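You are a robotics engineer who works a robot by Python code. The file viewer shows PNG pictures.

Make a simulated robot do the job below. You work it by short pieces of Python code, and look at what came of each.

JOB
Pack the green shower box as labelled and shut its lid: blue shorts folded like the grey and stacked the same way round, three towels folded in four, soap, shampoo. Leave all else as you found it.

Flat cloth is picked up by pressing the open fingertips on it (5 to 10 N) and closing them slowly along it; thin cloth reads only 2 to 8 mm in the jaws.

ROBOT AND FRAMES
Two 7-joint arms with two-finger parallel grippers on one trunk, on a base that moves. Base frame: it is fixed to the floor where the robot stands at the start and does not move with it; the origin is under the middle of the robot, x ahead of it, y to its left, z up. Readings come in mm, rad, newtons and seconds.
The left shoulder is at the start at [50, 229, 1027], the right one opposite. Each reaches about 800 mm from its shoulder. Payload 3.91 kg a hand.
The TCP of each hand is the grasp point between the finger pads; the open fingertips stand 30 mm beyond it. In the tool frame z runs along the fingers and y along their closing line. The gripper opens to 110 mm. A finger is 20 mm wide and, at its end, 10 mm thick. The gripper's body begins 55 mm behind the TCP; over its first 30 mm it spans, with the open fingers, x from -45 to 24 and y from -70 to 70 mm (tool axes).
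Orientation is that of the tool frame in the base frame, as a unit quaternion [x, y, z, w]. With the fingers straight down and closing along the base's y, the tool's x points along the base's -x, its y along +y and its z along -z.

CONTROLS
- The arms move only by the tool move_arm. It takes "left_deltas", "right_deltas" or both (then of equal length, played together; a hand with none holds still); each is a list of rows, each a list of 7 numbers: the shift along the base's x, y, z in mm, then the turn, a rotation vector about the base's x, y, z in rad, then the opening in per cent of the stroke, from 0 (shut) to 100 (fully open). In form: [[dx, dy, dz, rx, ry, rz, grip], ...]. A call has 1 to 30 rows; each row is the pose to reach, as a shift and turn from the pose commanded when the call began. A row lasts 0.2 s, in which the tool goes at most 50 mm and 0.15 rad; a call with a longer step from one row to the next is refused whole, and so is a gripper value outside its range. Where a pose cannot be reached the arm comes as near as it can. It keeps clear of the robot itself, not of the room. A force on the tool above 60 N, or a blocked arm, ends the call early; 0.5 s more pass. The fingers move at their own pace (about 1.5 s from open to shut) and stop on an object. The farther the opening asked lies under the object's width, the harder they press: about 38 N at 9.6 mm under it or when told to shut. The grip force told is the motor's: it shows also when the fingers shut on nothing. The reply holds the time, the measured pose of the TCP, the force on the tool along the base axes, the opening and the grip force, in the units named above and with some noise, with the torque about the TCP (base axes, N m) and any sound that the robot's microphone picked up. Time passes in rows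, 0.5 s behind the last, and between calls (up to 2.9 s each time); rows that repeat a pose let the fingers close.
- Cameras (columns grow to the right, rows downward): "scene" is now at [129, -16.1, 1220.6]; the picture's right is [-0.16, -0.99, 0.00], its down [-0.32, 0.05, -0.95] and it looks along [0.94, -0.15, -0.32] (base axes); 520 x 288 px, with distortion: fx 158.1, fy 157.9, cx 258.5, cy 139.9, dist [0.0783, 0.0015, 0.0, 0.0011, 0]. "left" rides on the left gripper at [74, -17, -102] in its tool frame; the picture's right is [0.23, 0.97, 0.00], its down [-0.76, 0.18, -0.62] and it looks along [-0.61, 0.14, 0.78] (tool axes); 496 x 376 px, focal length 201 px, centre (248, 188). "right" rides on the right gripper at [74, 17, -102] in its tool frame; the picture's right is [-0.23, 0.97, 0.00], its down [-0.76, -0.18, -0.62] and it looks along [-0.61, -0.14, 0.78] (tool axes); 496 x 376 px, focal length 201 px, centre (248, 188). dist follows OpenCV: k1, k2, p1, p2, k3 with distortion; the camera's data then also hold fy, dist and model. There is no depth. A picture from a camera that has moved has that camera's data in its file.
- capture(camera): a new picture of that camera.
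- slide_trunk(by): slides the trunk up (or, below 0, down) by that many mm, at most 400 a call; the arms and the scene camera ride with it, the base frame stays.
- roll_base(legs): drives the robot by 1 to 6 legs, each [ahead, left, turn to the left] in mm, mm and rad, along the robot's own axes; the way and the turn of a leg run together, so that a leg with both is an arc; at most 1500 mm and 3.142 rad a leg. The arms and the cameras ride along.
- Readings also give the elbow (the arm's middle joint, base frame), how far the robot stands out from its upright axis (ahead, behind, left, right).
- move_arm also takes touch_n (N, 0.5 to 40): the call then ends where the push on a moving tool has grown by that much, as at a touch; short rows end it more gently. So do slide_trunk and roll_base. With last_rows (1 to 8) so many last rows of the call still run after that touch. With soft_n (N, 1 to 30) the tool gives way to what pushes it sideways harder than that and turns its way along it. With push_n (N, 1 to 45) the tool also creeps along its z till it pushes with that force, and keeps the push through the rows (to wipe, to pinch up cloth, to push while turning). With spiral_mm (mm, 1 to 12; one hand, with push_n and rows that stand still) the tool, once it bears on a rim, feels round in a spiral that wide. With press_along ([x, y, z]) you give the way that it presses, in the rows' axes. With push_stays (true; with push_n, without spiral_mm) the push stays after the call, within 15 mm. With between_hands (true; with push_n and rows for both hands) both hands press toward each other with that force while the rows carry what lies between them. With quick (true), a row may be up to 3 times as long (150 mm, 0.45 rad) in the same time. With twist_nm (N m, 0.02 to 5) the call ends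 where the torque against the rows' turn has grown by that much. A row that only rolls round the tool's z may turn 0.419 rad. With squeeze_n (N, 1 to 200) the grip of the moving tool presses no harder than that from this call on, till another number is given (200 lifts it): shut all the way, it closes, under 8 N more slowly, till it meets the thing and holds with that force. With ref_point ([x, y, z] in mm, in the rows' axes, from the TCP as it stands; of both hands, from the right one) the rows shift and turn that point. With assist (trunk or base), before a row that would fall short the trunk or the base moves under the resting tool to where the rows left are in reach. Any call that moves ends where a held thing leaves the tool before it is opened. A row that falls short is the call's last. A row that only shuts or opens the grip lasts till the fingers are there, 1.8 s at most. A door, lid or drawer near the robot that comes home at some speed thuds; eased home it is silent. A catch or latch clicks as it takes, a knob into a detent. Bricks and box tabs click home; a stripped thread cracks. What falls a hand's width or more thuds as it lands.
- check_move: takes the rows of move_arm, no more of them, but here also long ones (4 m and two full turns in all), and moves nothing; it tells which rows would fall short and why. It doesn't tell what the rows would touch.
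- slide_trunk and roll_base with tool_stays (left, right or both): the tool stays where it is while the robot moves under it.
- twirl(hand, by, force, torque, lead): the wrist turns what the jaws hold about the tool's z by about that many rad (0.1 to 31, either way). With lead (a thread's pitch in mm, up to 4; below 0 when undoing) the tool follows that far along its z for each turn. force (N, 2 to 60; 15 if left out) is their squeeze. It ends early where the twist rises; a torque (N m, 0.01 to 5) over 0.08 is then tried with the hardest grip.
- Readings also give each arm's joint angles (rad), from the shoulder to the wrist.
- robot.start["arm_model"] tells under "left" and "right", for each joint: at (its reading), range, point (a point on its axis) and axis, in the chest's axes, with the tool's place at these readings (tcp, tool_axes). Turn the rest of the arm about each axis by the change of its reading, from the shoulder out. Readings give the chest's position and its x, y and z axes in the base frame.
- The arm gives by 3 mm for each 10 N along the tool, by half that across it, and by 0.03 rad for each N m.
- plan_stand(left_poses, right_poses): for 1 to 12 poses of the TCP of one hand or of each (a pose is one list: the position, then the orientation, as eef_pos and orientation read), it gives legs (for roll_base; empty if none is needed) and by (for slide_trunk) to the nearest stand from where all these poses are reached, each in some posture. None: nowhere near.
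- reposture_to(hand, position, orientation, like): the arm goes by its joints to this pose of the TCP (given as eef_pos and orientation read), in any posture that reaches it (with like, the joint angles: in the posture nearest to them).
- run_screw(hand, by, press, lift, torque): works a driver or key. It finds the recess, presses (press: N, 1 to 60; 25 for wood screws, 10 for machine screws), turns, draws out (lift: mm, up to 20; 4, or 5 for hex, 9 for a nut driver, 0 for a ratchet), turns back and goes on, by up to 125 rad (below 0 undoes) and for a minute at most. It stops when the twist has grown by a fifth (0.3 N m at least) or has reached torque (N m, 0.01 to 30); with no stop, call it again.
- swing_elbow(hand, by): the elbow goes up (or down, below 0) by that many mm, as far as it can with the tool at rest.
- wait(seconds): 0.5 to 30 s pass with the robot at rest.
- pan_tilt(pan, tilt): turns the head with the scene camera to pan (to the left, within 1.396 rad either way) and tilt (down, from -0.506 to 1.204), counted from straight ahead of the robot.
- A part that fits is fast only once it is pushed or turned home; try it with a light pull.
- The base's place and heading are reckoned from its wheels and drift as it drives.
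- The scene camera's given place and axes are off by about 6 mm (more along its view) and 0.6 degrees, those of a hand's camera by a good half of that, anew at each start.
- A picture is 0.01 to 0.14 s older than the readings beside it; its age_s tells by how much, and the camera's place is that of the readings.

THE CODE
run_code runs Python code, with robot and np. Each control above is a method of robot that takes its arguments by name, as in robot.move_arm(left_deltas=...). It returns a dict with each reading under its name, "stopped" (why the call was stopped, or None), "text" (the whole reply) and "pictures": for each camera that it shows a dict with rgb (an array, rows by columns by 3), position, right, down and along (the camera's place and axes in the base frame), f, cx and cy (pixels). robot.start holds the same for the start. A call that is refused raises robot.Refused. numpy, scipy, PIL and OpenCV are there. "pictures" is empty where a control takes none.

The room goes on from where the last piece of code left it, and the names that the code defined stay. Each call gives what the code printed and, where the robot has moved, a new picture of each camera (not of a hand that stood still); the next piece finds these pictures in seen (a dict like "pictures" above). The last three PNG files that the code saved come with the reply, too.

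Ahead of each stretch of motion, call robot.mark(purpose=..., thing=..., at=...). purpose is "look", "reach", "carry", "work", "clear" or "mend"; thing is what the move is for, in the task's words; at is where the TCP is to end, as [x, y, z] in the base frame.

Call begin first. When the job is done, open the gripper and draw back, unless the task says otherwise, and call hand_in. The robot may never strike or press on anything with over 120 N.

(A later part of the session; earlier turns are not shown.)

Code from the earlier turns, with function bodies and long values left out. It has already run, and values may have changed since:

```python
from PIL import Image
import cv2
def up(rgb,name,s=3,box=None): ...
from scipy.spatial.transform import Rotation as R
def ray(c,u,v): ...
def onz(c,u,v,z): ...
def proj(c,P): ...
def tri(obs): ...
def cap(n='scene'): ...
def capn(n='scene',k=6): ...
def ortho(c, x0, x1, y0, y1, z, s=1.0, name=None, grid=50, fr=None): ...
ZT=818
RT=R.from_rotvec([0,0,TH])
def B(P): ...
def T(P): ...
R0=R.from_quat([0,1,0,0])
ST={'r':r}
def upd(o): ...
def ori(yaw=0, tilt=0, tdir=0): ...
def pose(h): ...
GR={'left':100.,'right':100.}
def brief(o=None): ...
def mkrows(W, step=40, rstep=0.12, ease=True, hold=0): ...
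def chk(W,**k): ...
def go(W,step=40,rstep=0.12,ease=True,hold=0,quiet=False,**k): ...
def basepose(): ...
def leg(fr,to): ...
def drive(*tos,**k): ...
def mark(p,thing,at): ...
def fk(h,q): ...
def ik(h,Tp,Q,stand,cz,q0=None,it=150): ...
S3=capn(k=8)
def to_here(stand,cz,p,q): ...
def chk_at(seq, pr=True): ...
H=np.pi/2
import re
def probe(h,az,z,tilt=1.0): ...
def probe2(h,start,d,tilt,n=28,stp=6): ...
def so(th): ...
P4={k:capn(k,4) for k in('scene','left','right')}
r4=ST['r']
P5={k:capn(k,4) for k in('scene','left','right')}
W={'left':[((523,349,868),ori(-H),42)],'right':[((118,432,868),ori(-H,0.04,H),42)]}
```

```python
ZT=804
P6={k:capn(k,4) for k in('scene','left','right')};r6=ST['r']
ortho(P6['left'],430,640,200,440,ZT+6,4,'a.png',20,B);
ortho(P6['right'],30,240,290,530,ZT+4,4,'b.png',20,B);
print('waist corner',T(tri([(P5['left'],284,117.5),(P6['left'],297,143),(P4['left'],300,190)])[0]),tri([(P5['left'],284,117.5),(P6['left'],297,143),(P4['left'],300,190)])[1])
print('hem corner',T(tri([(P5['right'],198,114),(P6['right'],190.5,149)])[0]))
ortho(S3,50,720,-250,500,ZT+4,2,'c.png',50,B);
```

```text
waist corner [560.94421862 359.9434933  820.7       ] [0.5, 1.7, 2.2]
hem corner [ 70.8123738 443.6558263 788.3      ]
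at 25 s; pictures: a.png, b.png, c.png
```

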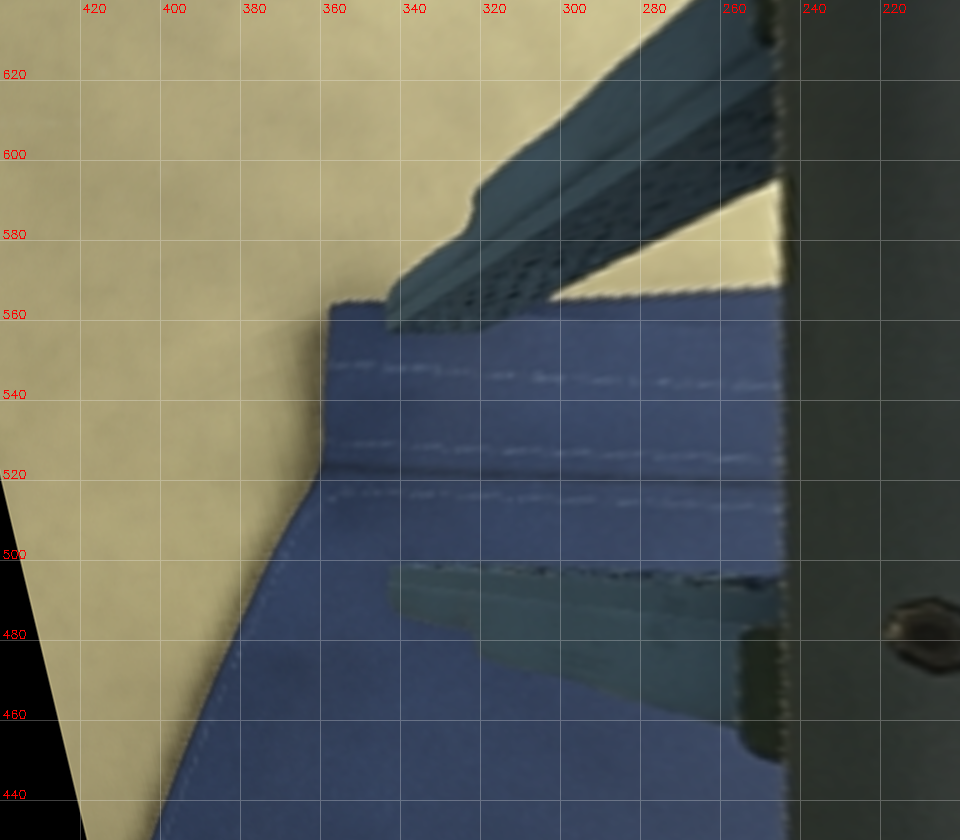

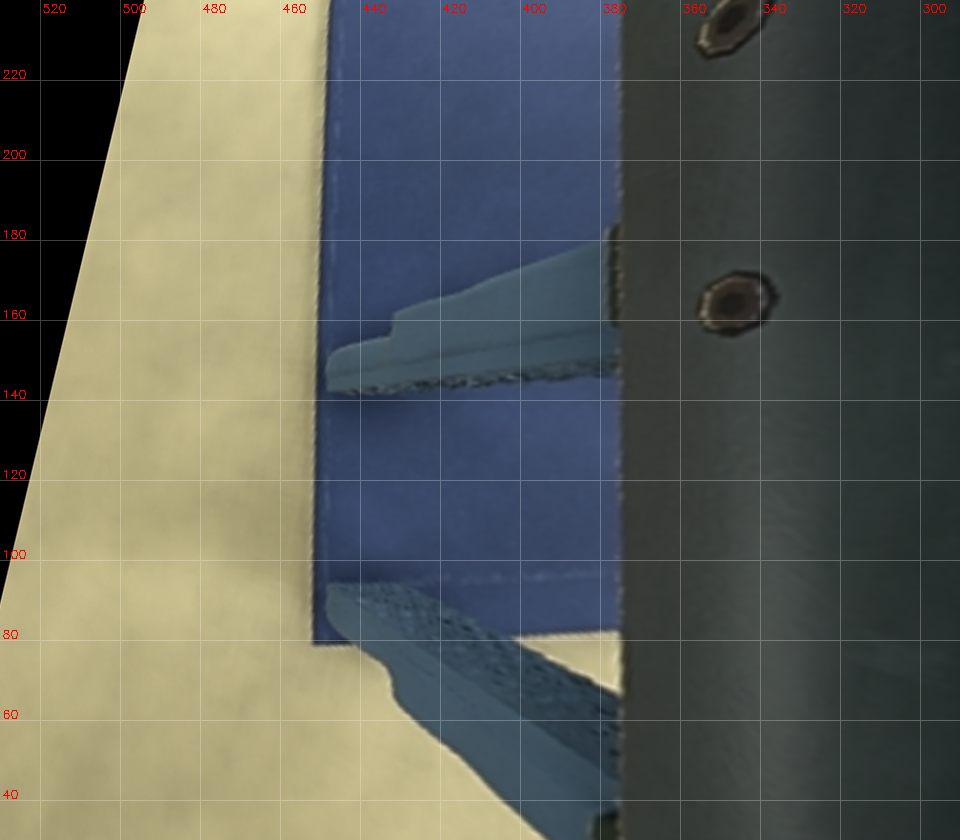

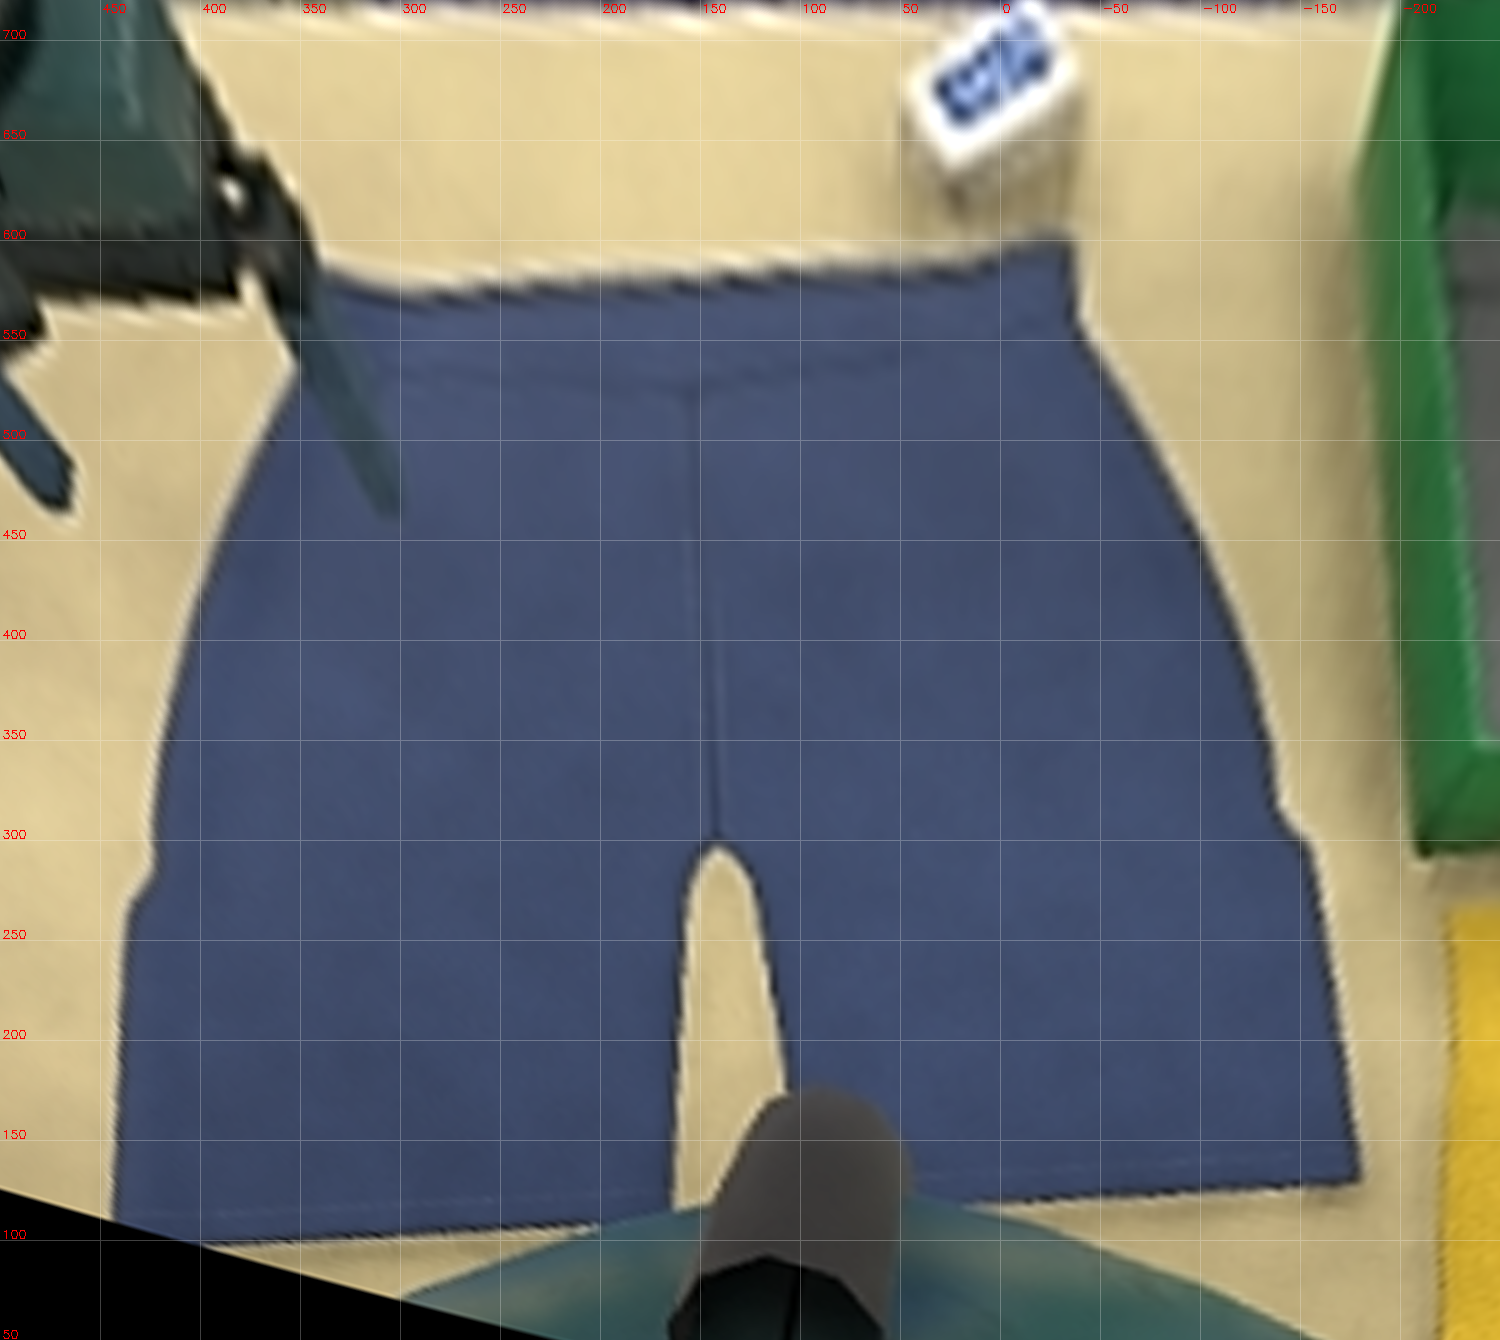

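```python
def pinch(hs,push=7,g1=0,n=None,pre=2,post=3,shift=None,**k):
    rows={}
    if n is None: n=int(max(6,min(20,np.ceil(max(GR[h] for h in hs)/4.5))))
    for h in hs:
        g=np.r_[[GR[h]]*pre,np.linspace(GR[h],g1,n+1)[1:],[g1]*post]
        f=np.r_[[0]*pre,np.linspace(0,1,n+1)[1:],[1]*post]
        s=np.zeros(3) if not shift or h not in shift else RT.apply(np.array(shift[h],float))
        rows[h+'_deltas']=[[*(s*ff).round(2).tolist(),0,0,0,round(float(x),1)] for x,ff in zip(g,f)]
    o=upd(robot.move_arm(**rows,push_n=push,**k))
    for h in hs: GR[h]=g1
    brief(o);return o
mark("work","blue shorts",(118,433,835))
pinch(['right'])
mark("reach","blue shorts",(523,348,838))
o=go({'left':[((523,348,826),None,None)]},step=5,ease=False,touch_n=4)
def hv(c,name,s=3,box=(100,0,400,240)):
    up(c['rgb'],name,s,box)
hv(capn('right',3),'a.png',4);hv(capn('left',3),'b.png',4)
```

```text
t=29.7 stopped=None
 left T[522.7 349.2 867.8] z-axis[ 0.  0. -1.] yaw -1.56 F[0.0, 0.2, 0.0] gap 47.0 gf 0.1 elbowT[ 286.  524. 1116.] j[ 1.54  0.53 -1.88  0.66  1.81 -1.36 -0.86]
 right T[119.1 433.5 835.5] z-axis[ 0.    0.04 -1.  ] yaw -1.57 F[1.3, 0.1, 5.5] gap 3.5 gf 37.7 elbowT[  21.  144. 1062.] j[ 1.34 -0.39 -1.75  1.47 -1.77  1.43 -0.27]
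 base T[-194.8  401.4] -0.595 chest z 1130 
 left_mean force: [-0.02, 0.23, -0.11] | right_mean force: [0.45, -0.39, 6.7] | right joints allow a turn about the tool's z of: [3.316, -2.618]
t=31.9 stopped=stopped in row 9 (left hand): the force on the tool changed by as much as was asked; the commanded pose now lies on the row's line, as far along as the tool got
 left T[523.4 347.3 837. ] z-axis[ 0.01 -0.   -1.  ] yaw -1.57 F[0.2, 0.1, 1.6] gap 46.1 gf 0.0 elbowT[ 282.  514. 1097.] j[ 1.48  0.5  -1.85  0.6   1.8  -1.31 -0.89]
 right T[118.9 433.1 835.9] z-axis[-0.    0.03 -1.  ] yaw -1.57 F[0.7, -0.3, 1.0] gap 3.5 gf 38.7 elbowT[  21.  144. 1062.] j[ 1.34 -0.39 -1.75  1.47 -1.77  1.43 -0.27]
 base T[-194.8  401.4] -0.596 chest z 1130 
 left joints allow a turn about the tool's z of: [2.094, -3.84] | stopped in row 9 (left hand): the force on the tool changed by as much as was asked; the commanded pose now lies on the row's line, as far along as the tool got
at 32 s; pictures: scene, right, left, a.png, b.png
```

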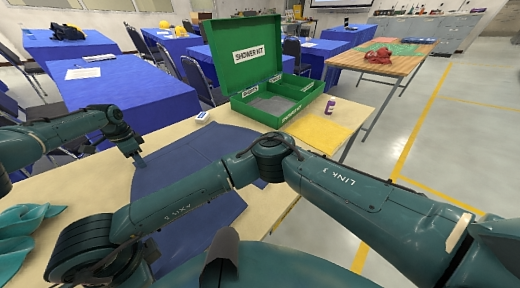

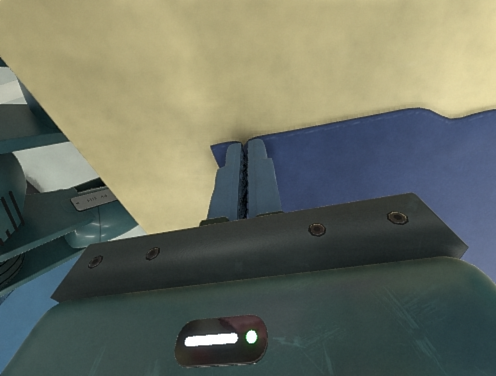

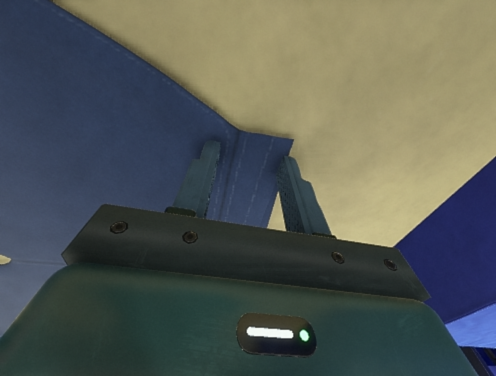

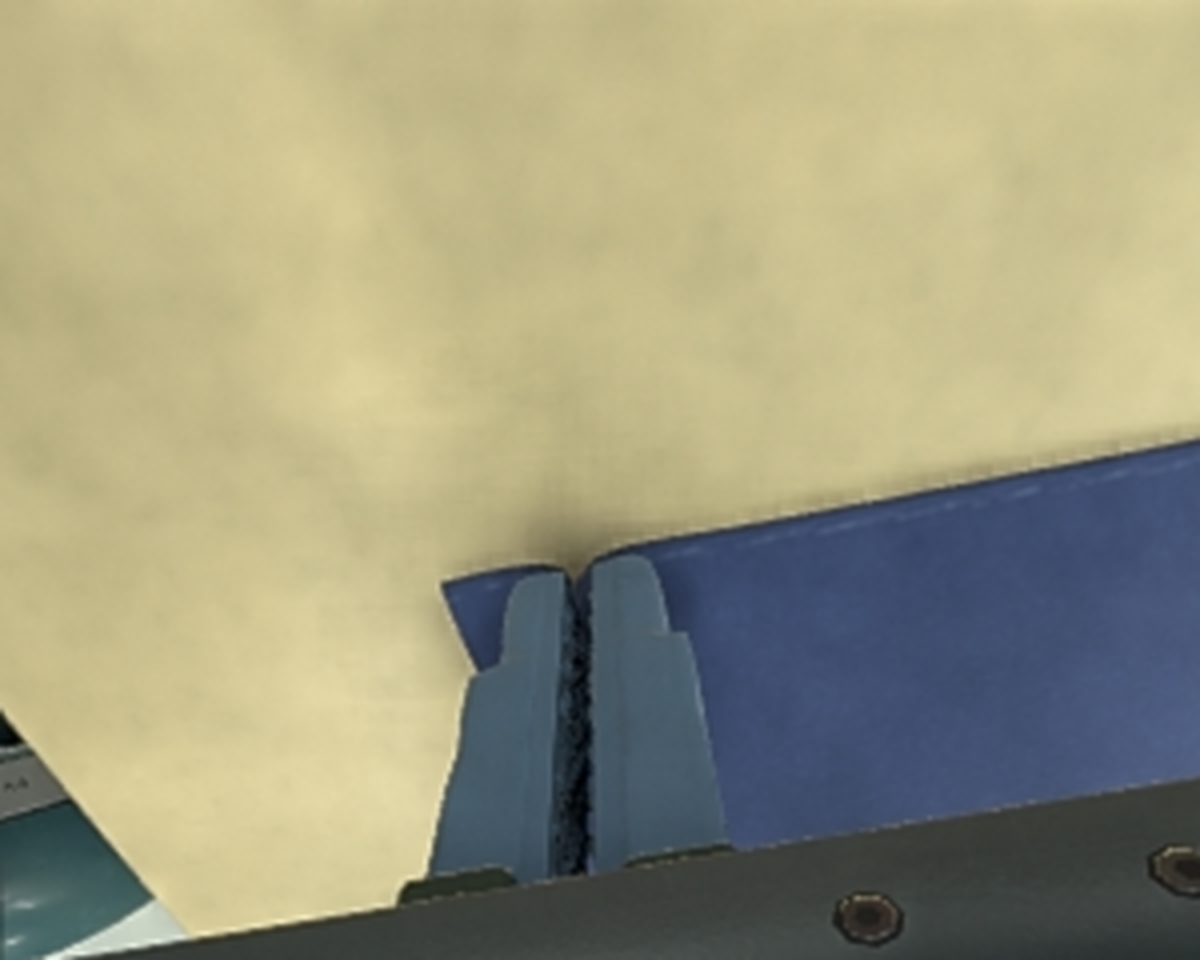

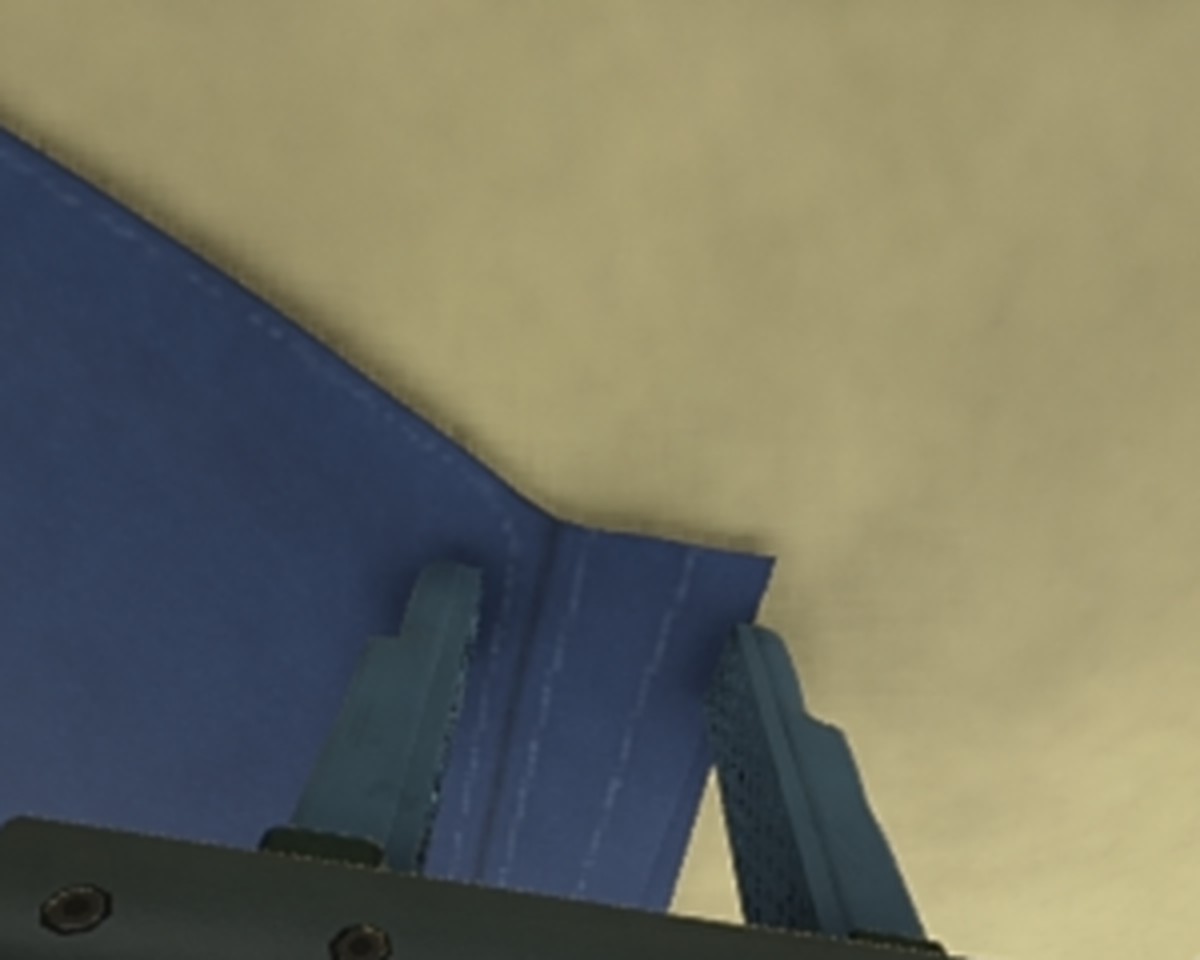

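```python
mark("work","blue shorts",(505,347,836))
pinch(['left'],shift={'left':(-16,0,0)})
hv(capn('left',3),'a.png',4)
```

```text
t=35.1 stopped=None
 left T[508.4 347.4 836.6] z-axis[ 0. -0. -1.] yaw -1.56 F[1.6, -0.7, 6.1] gap 4.2 gf 3.7 elbowT[ 286.  534. 1103.] j[ 1.49  0.56 -1.86  0.75  1.77 -1.3  -0.8 ]
 right T[118.7 433.3 836. ] z-axis[-0.    0.03 -1.  ] yaw -1.57 F[0.6, -0.4, 0.9] gap 3.5 gf 38.1 elbowT[  21.  144. 1062.] j[ 1.34 -0.39 -1.75  1.47 -1.77  1.43 -0.27]
 base T[-194.8  401.4] -0.596 chest z 1130 
 left_mean force: [1.55, -0.62, 6.51] | right_mean force: [0.6, -0.39, 0.96] | left joints allow a turn about the tool's z of: [2.094, -3.84]
at 35 s; pictures: scene, left, a.png
```

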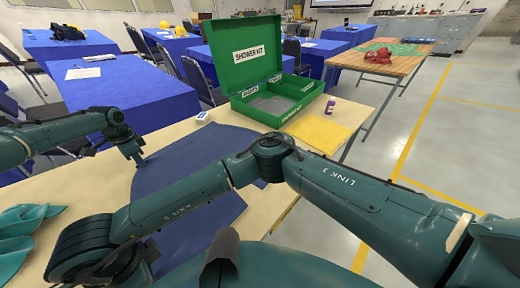

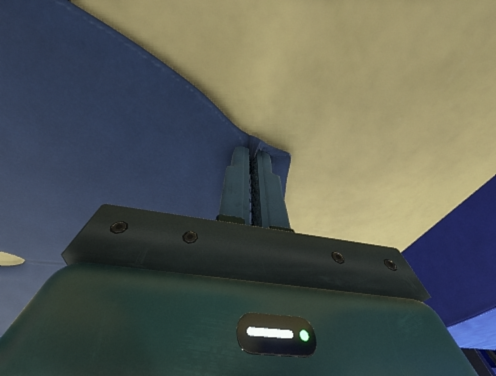

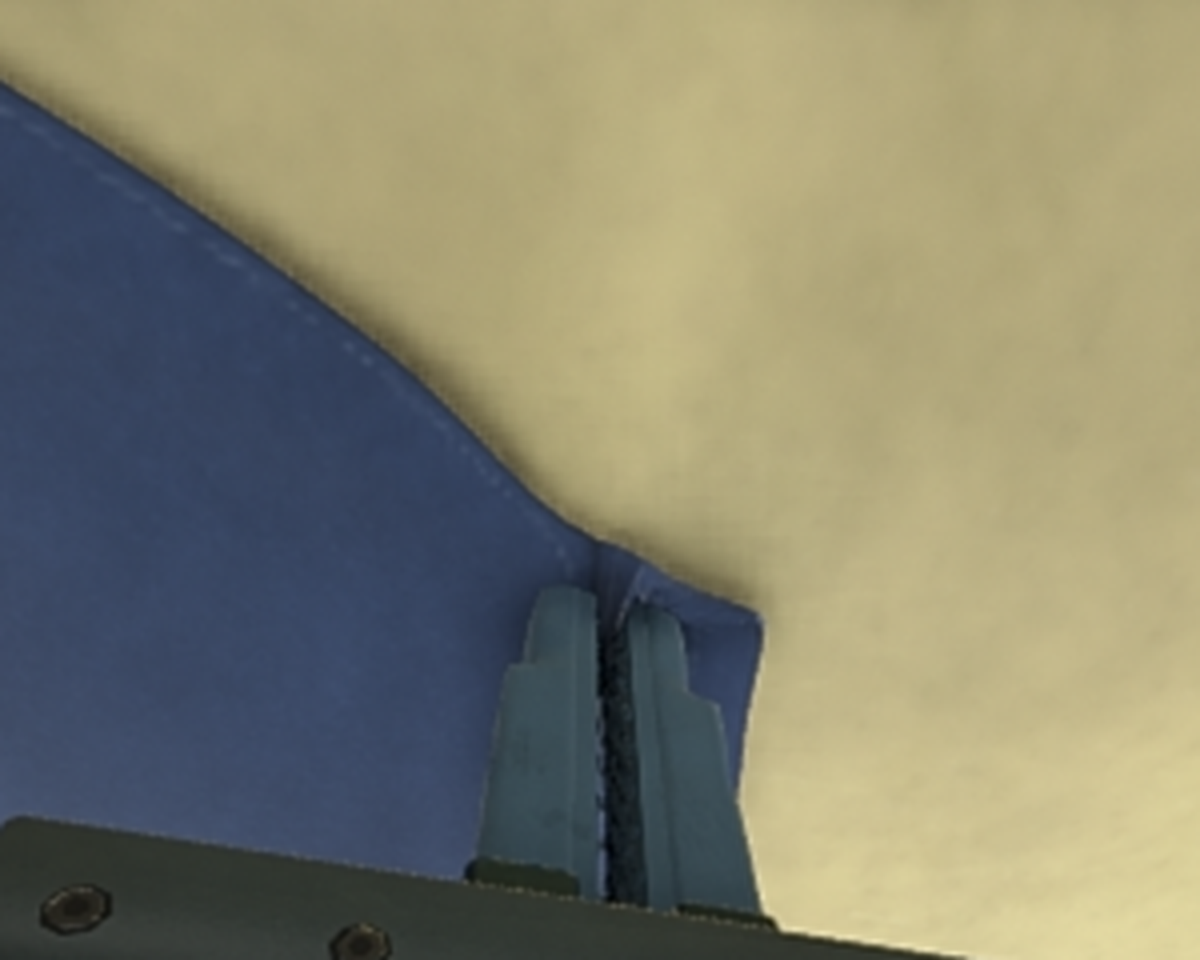

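```python
print(T(onz(P4['left'],105,81,810)),T(onz(P4['left'],200,194,810)))
mark("work","blue shorts",(128,310,1000))
W={'left':[((508,345,860),None,None),((510,333,895),None,None)],'right':[((120,420,885),None,None),((127,310,1000),ori(-H,0.15,H),None)]}
chk(W,step=25)
go(W,step=25)
up(cap()['rgb'],'a.png',3)
```

```text
[287.94828503 154.23922732 810.        ] [509.9378941  172.95438528 810.        ]
10 rows: every row is in reach
t=37.6 stopped=None
 left T[508.8 333.4 890.7] z-axis[ 0. -0. -1.] yaw -1.56 F[-0.8, 0.3, -0.4] gap 2.6 gf 37.9 elbowT[ 286.  531. 1127.] j[ 1.58  0.56 -1.82  0.77  1.75 -1.4  -0.77]
 right T[127.2 310.  999.4] z-axis[ 0.    0.15 -0.99] yaw -1.57 F[0.5, 0.0, -0.6] gap 3.5 gf 37.8 elbowT[ -14.   21. 1129.] j[ 1.56  0.01 -1.38  1.75 -1.49  1.62 -0.42]
 base T[-194.8  401.4] -0.596 chest z 1130 
 left joints allow a turn about the tool's z of: [2.094, -3.84] | right joints allow a turn about the tool's z of: [3.491, -2.443]
at 38 s; pictures: scene, right, left, a.png
```

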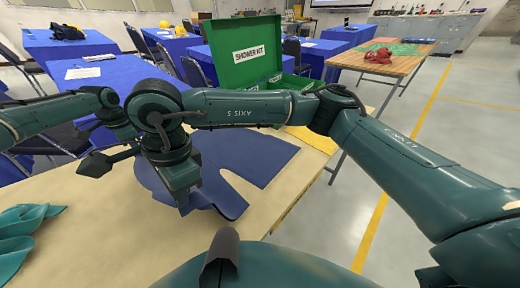

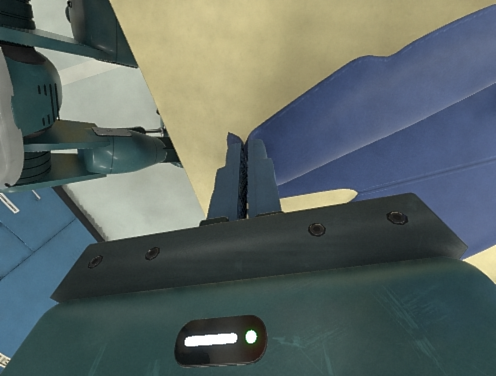

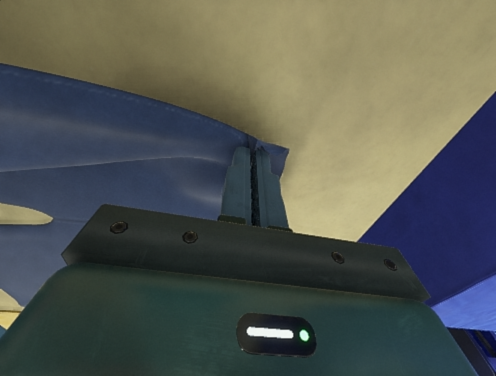

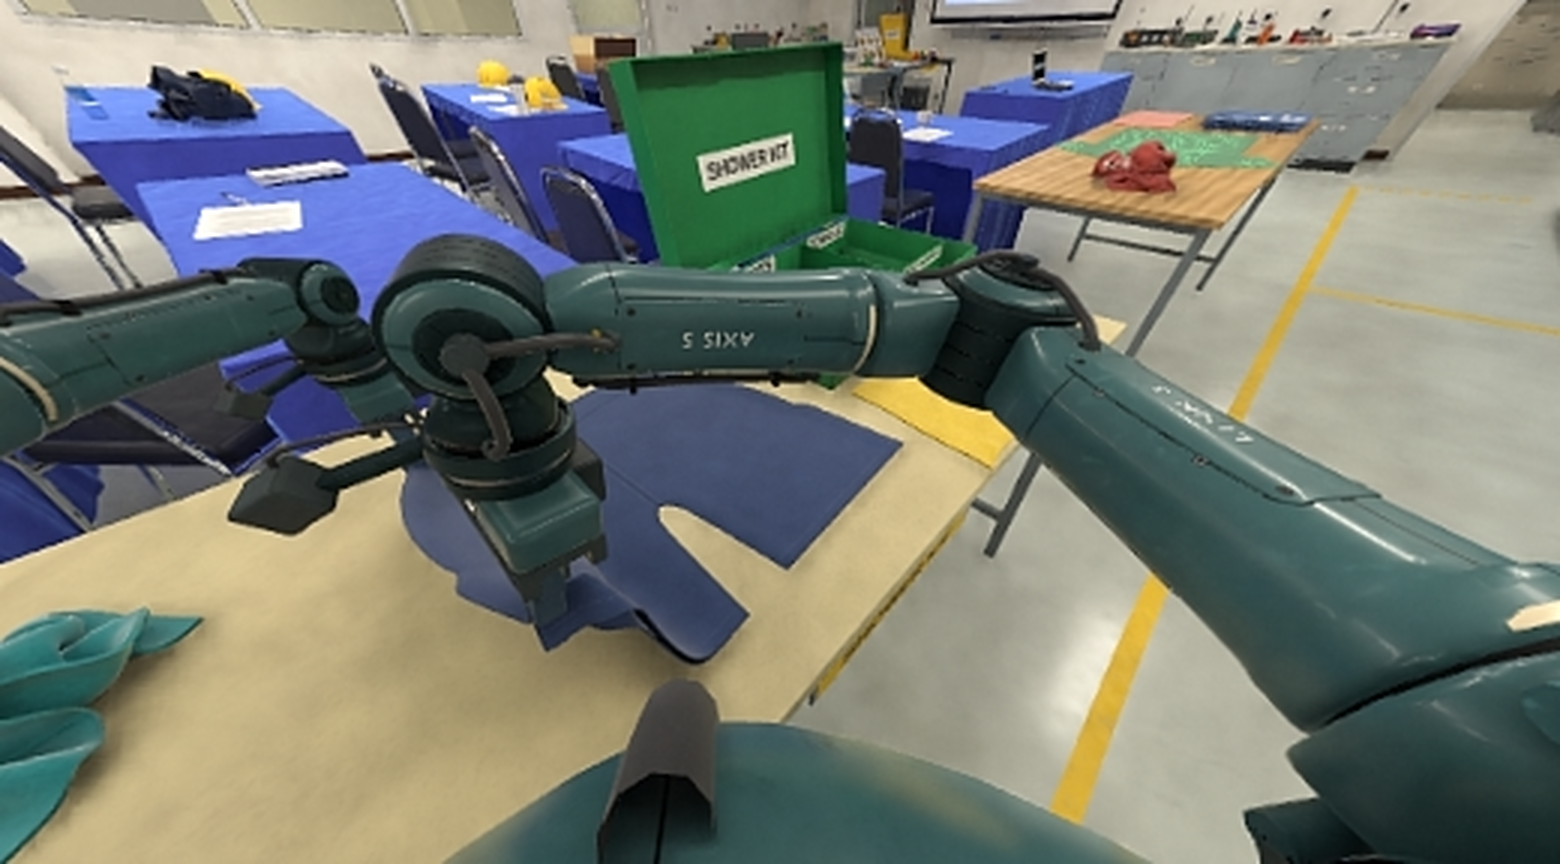

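```python
def lo(lean,fwd=0,yaw=-H):
    # lean: fingers toward +v ; fwd: fingers toward +u
    return RT*R.from_rotvec([lean,0,0])*R.from_rotvec([0,-fwd,0])*R.from_rotvec([0,0,yaw])*R0
cz=1130
for v1 in (80,60,40):
  for le,fw in [(.5,.3),(.5,.5),(.7,.5),(.8,.6)]:
    s1=(-192,v1,-.6)
    t=chk_at([(s1,cz,{'left':((509,v1-68,891),lo(0)),'right':((127,v1-91,1000),lo(.15))}),(s1,cz,{'left':((530,-15,880),lo(le,fw)),'right':((150,-120,930),lo(.8))}),(s1,cz,{'left':((530,-25,840),lo(le,fw)),'right':((150,-180,840),lo(.85))})],False)
    print(v1,le,fw,re.sub(r'; (the last|no clear|another)[^)]*\)',')',t))
```

```text
80 0.5 0.3 left hand would fall short: row 3 (row 3: the arm is stretched; short by 21.0 mm and 0.0 rad)
80 0.5 0.5 every row is in reach
80 0.7 0.5 every row is in reach
80 0.8 0.6 every row is in reach
60 0.5 0.3 every row is in reach
60 0.5 0.5 every row is in reach
60 0.7 0.5 every row is in reach
60 0.8 0.6 every row is in reach
40 0.5 0.3 every row is in reach
40 0.5 0.5 every row is in reach
40 0.7 0.5 every row is in reach
40 0.8 0.6 every row is in reach
at 38 s; pictures: scene
```

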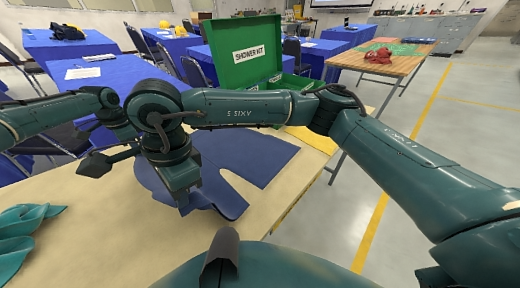

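```python
mark("work","blue shorts",(127,150,1030))
drive((-193,242,-0.597))
W={'left':[((517,176,922),lo(.55,.4),None)],'right':[((133,120,1020),lo(.8),None)]}
chk(W,step=25)
go(W,step=25)
up(cap()['rgb'],'a.png',3)
```

```text
t=39.8 stopped=None
 left T[510.6 176.7 890.4] z-axis[ 0. -0. -1.] yaw -1.56 F[-0.2, 0.0, 0.1] gap 2.6 gf 37.4 elbowT[ 288.  373. 1127.] j[ 1.58  0.56 -1.82  0.77  1.75 -1.4  -0.77]
 right T[129.  152.6 999.2] z-axis[ 0.    0.15 -0.99] yaw -1.57 F[0.4, 0.3, -0.8] gap 3.5 gf 37.9 elbowT[ -10. -137. 1129.] j[ 1.56  0.01 -1.38  1.75 -1.49  1.62 -0.42]
 base T[-191.7  236.8] -0.592 chest z 1130 
 
7 rows: every row is in reach
t=41.6 stopped=None
 left T[516.7 175.3 922.4] z-axis[ 0.39  0.48 -0.79] yaw -1.78 F[-1.5, -0.1, -0.8] gap 2.6 gf 37.9 elbowT[ 276.  319. 1156.] j[ 1.69  0.37 -2.12  0.9   1.37 -1.53 -0.55]
 right T[ 133.4  119.1 1020.2] z-axis[ 0.    0.72 -0.7 ] yaw -1.57 F[1.7, 0.0, -0.6] gap 3.5 gf 38.0 elbowT[ -79. -199. 1040.] j[ 1.24  0.3  -1.12  1.79 -1.28  1.37 -0.73]
 base T[-191.7  236.4] -0.592 chest z 1130 
 left joints allow a turn about the tool's z of: [2.443, -3.491] | right joints allow a turn about the tool's z of: [5.061, -2.269]
at 42 s; pictures: scene, right, left, a.png
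```

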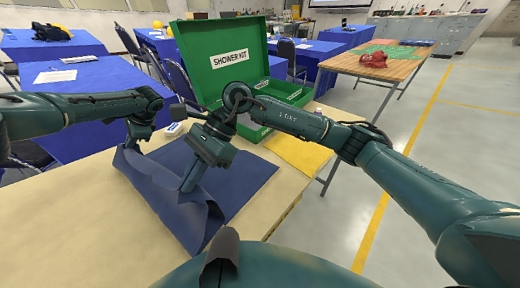

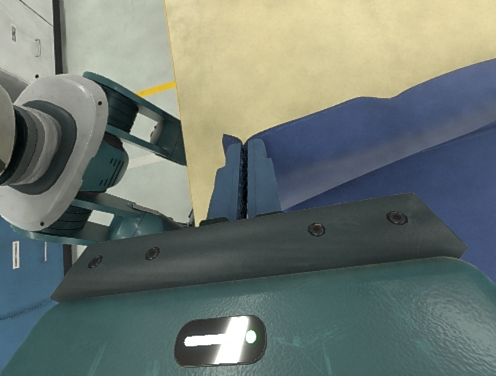

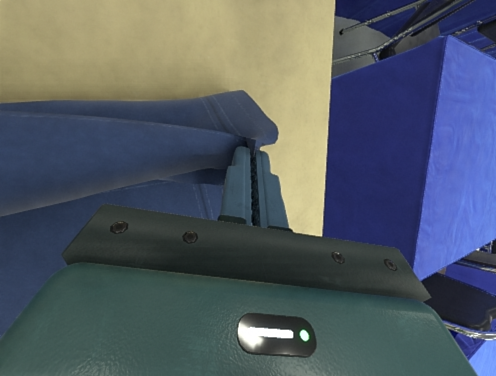

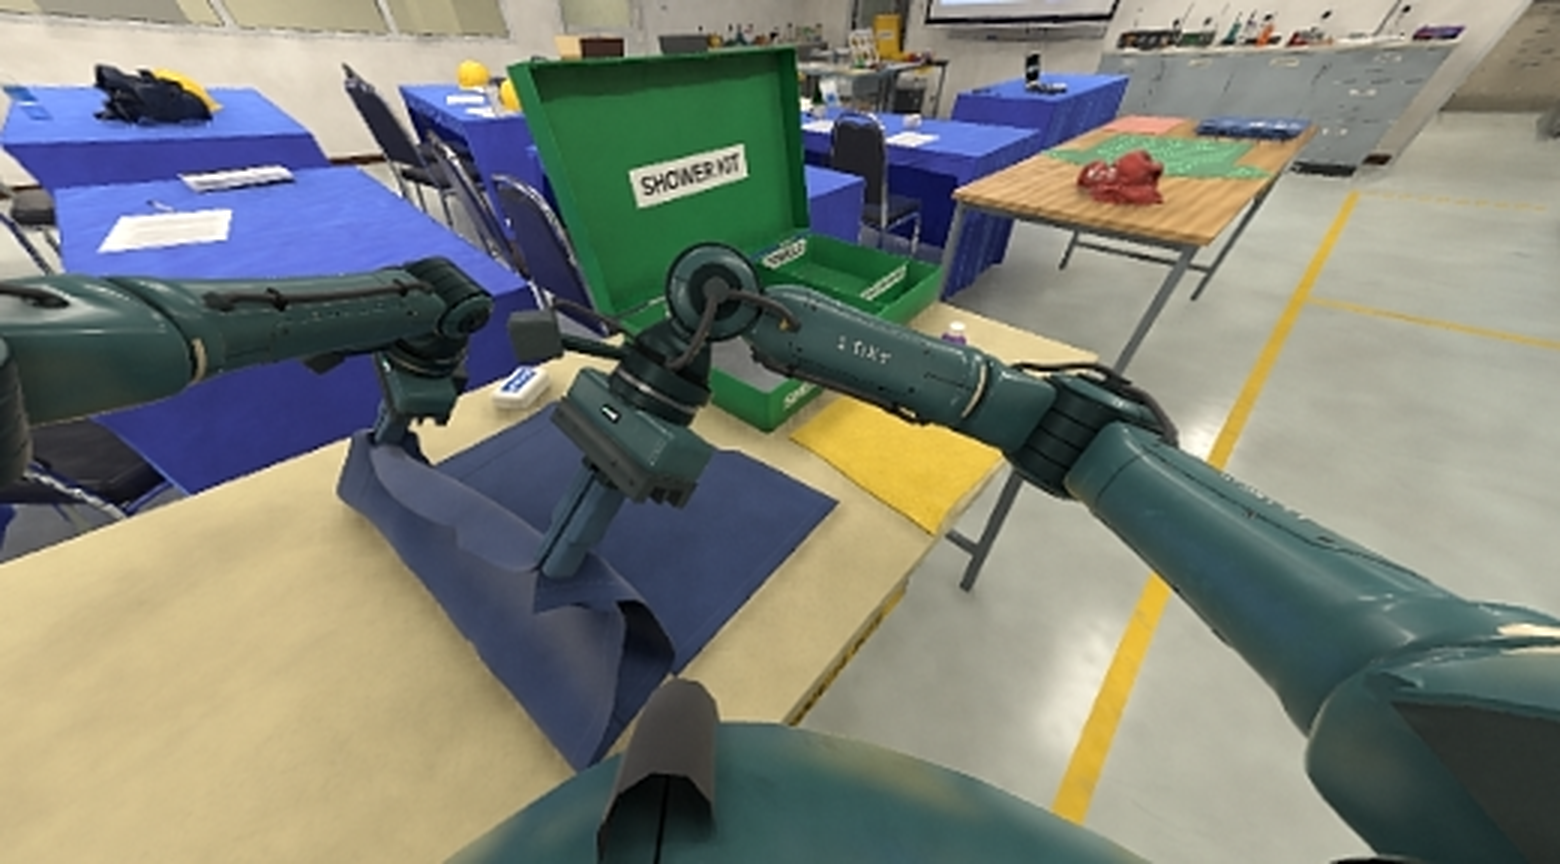

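```python
mark("work","blue shorts",(133,-35,1020))
drive((-192,82,-0.597))
S=capn(k=3)
up(S['rgb'],'a.png',5,(60,60,340,260))
ortho(S,0,720,-300,400,ZT+4,1.6,'b.png',50,B);
```

```text
t=43.5 stopped=None
 left T[515.9  16.3 922. ] z-axis[ 0.39  0.48 -0.79] yaw -1.79 F[-1.4, 0.4, -0.5] gap 2.6 gf 38.1 elbowT[ 277.  162. 1156.] j[ 1.69  0.38 -2.12  0.9   1.37 -1.53 -0.55]
 right T[ 132.  -38. 1020.] z-axis[ 0.01  0.72 -0.7 ] yaw -1.58 F[1.8, -0.2, -0.9] gap 3.5 gf 38.0 elbowT[ -82. -355. 1040.] j[ 1.24  0.3  -1.12  1.79 -1.28  1.38 -0.73]
 base T[-192.2   87. ] -0.596 chest z 1130
at 44 s; pictures: scene, right, left, a.png, b.png
```

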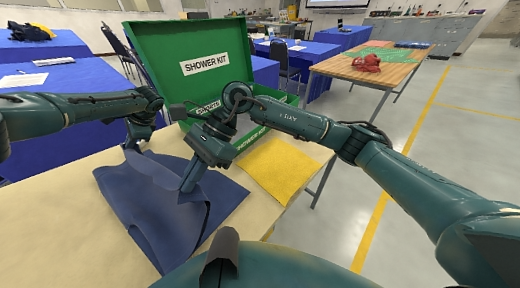

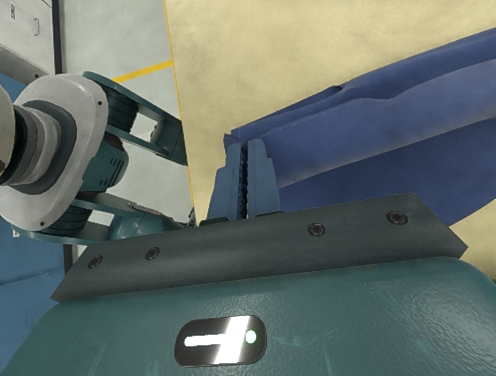

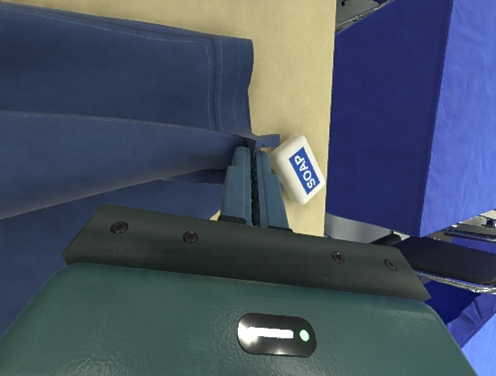

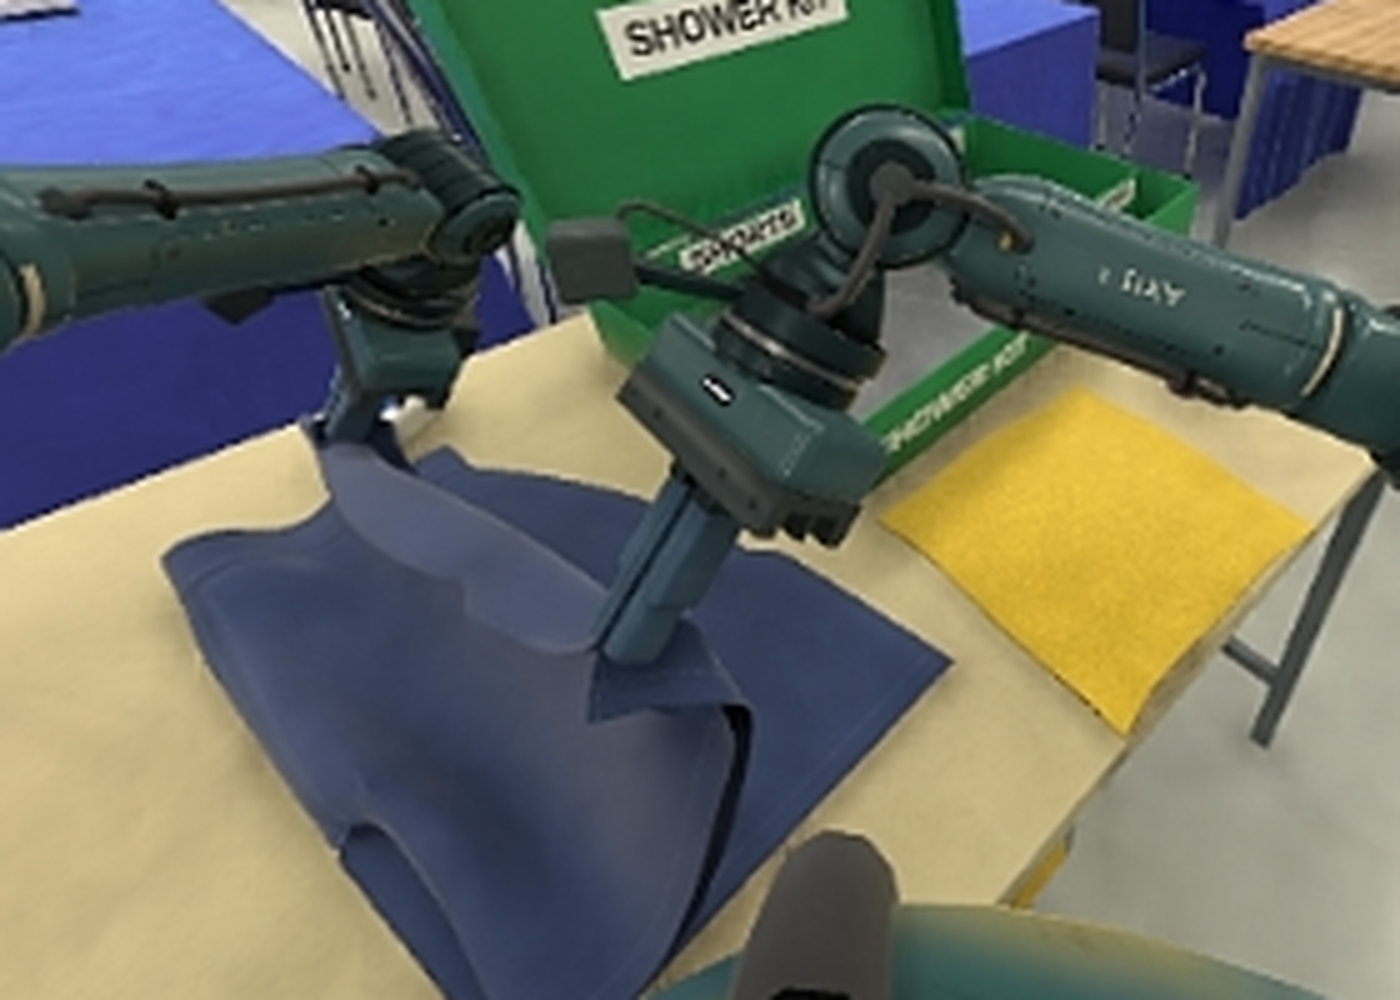

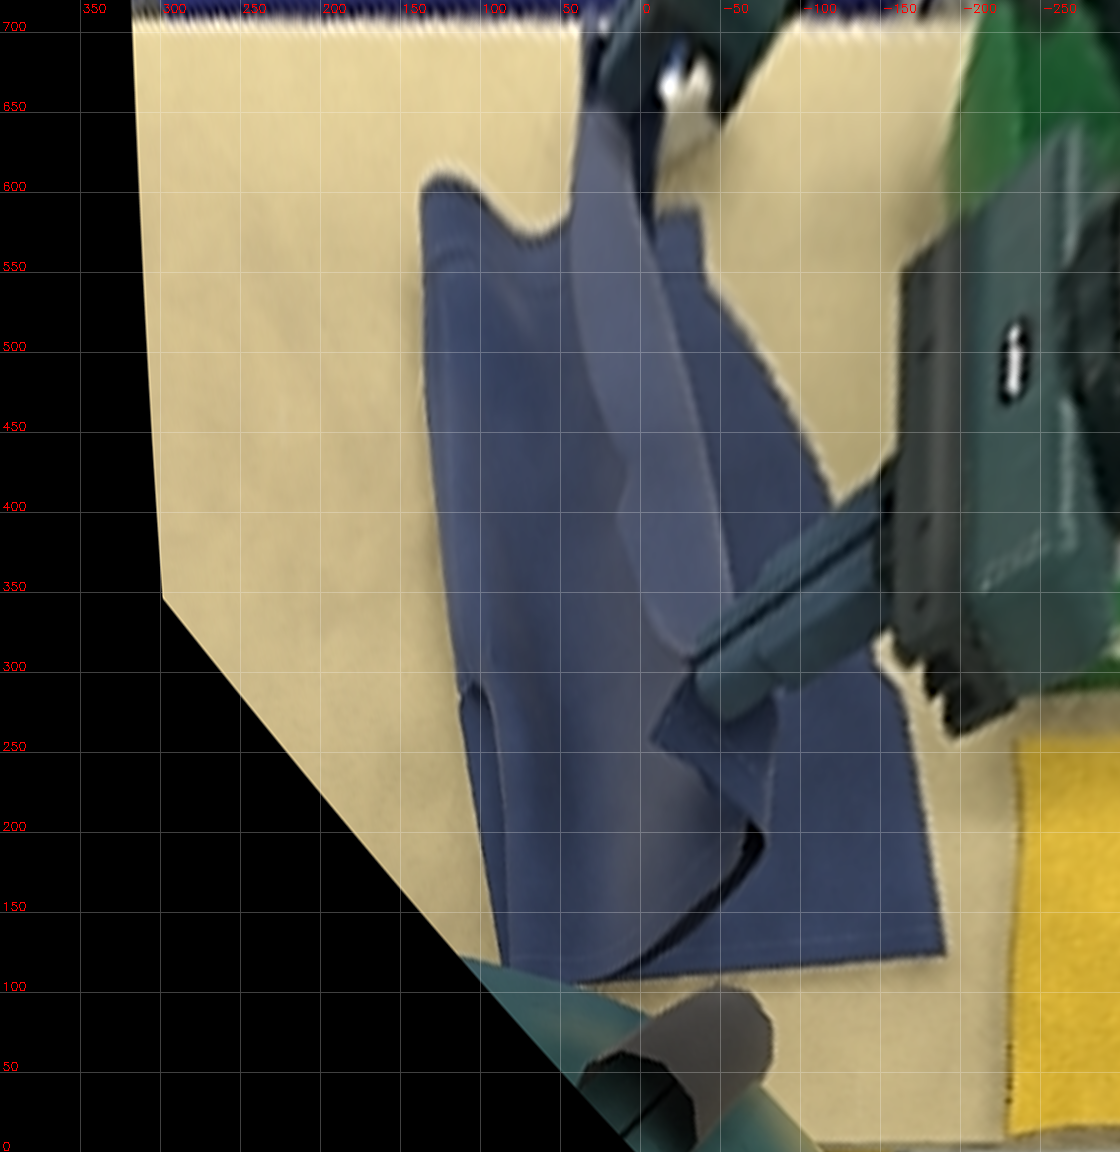

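```python
def tips(r_,h):
    p=np.array(r_[h+'_eef_pos']);q=R.from_quat(r_[h+'_orientation']);g=r_[h+'_finger_gap']/2
    return np.array([p+q.apply([0,s*(g+4),30]) for s in(-1,1)])
def over(c,pts,name,s=4,box=None):
    im=np.array(Image.fromarray(c['rgb']).resize((c['rgb'].shape[1]*s,c['rgb'].shape[0]*s),Image.BICUBIC))
    for i,(u,v) in enumerate(proj(c,pts)):
        if np.isfinite(u) and abs(u)<5000 and abs(v)<5000:
            p=(int((u+.5)*s),int((v+.5)*s));cv2.drawMarker(im,p,(255,0,0),cv2.MARKER_CROSS,9,1);cv2.putText(im,str(i),(p[0]+5,p[1]-5),0,.45,(255,255,0),1)
    if box: im=im[box[1]*s:box[3]*s,box[0]*s:box[2]*s]
    Image.fromarray(im).save(name)
up(P4['right']['rgb'],'b.png',3,(0,0,496,240))
pts=[B((286,152,810)),B((560,362,820)),onz(P4['right'],294,43,808),onz(P4['right'],112,141,806),onz(P4['right'],326,137,806),onz(P4['right'],224,203.5,806),onz(P4['right'],73,227,804)]
pts=np.vstack([pts,tips(r4,'left'),tips(r4,'right')])
print(T(pts).round(1));print(proj(P4['scene'],pts).round(1))
over(P4['scene'],pts,'a.png',6,(90,85,390,200))
```

```text
[[ 286.   152.   810. ]
 [ 560.   362.   820. ]
 [ 115.1 -178.3  808. ]
 [   1.  -464.   806. ]
 [ 260.8 -222.4  806. ]
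 [ 240.7 -474.   806. ]
 [  10.7 -799.   804. ]
 [ 343.9  277.5  980.6]
 [ 410.7  374.9  980.8]
 [  64.2 -295.4  975.9]
 [ 130.2 -197.5  975.6]]
[[215.8 169.3]
 [125.8 160.3]
 [301.9 148.7]
 [355.1 131.7]
 [281.6 130.8]
 [311.4 113.6]
 [375.8 106.8]
 [155.  144.7]
 [103.  150.6]
 [338.2 108.7]
 [309.2 112.3]]
at 44 s; pictures: b.png, a.png
```

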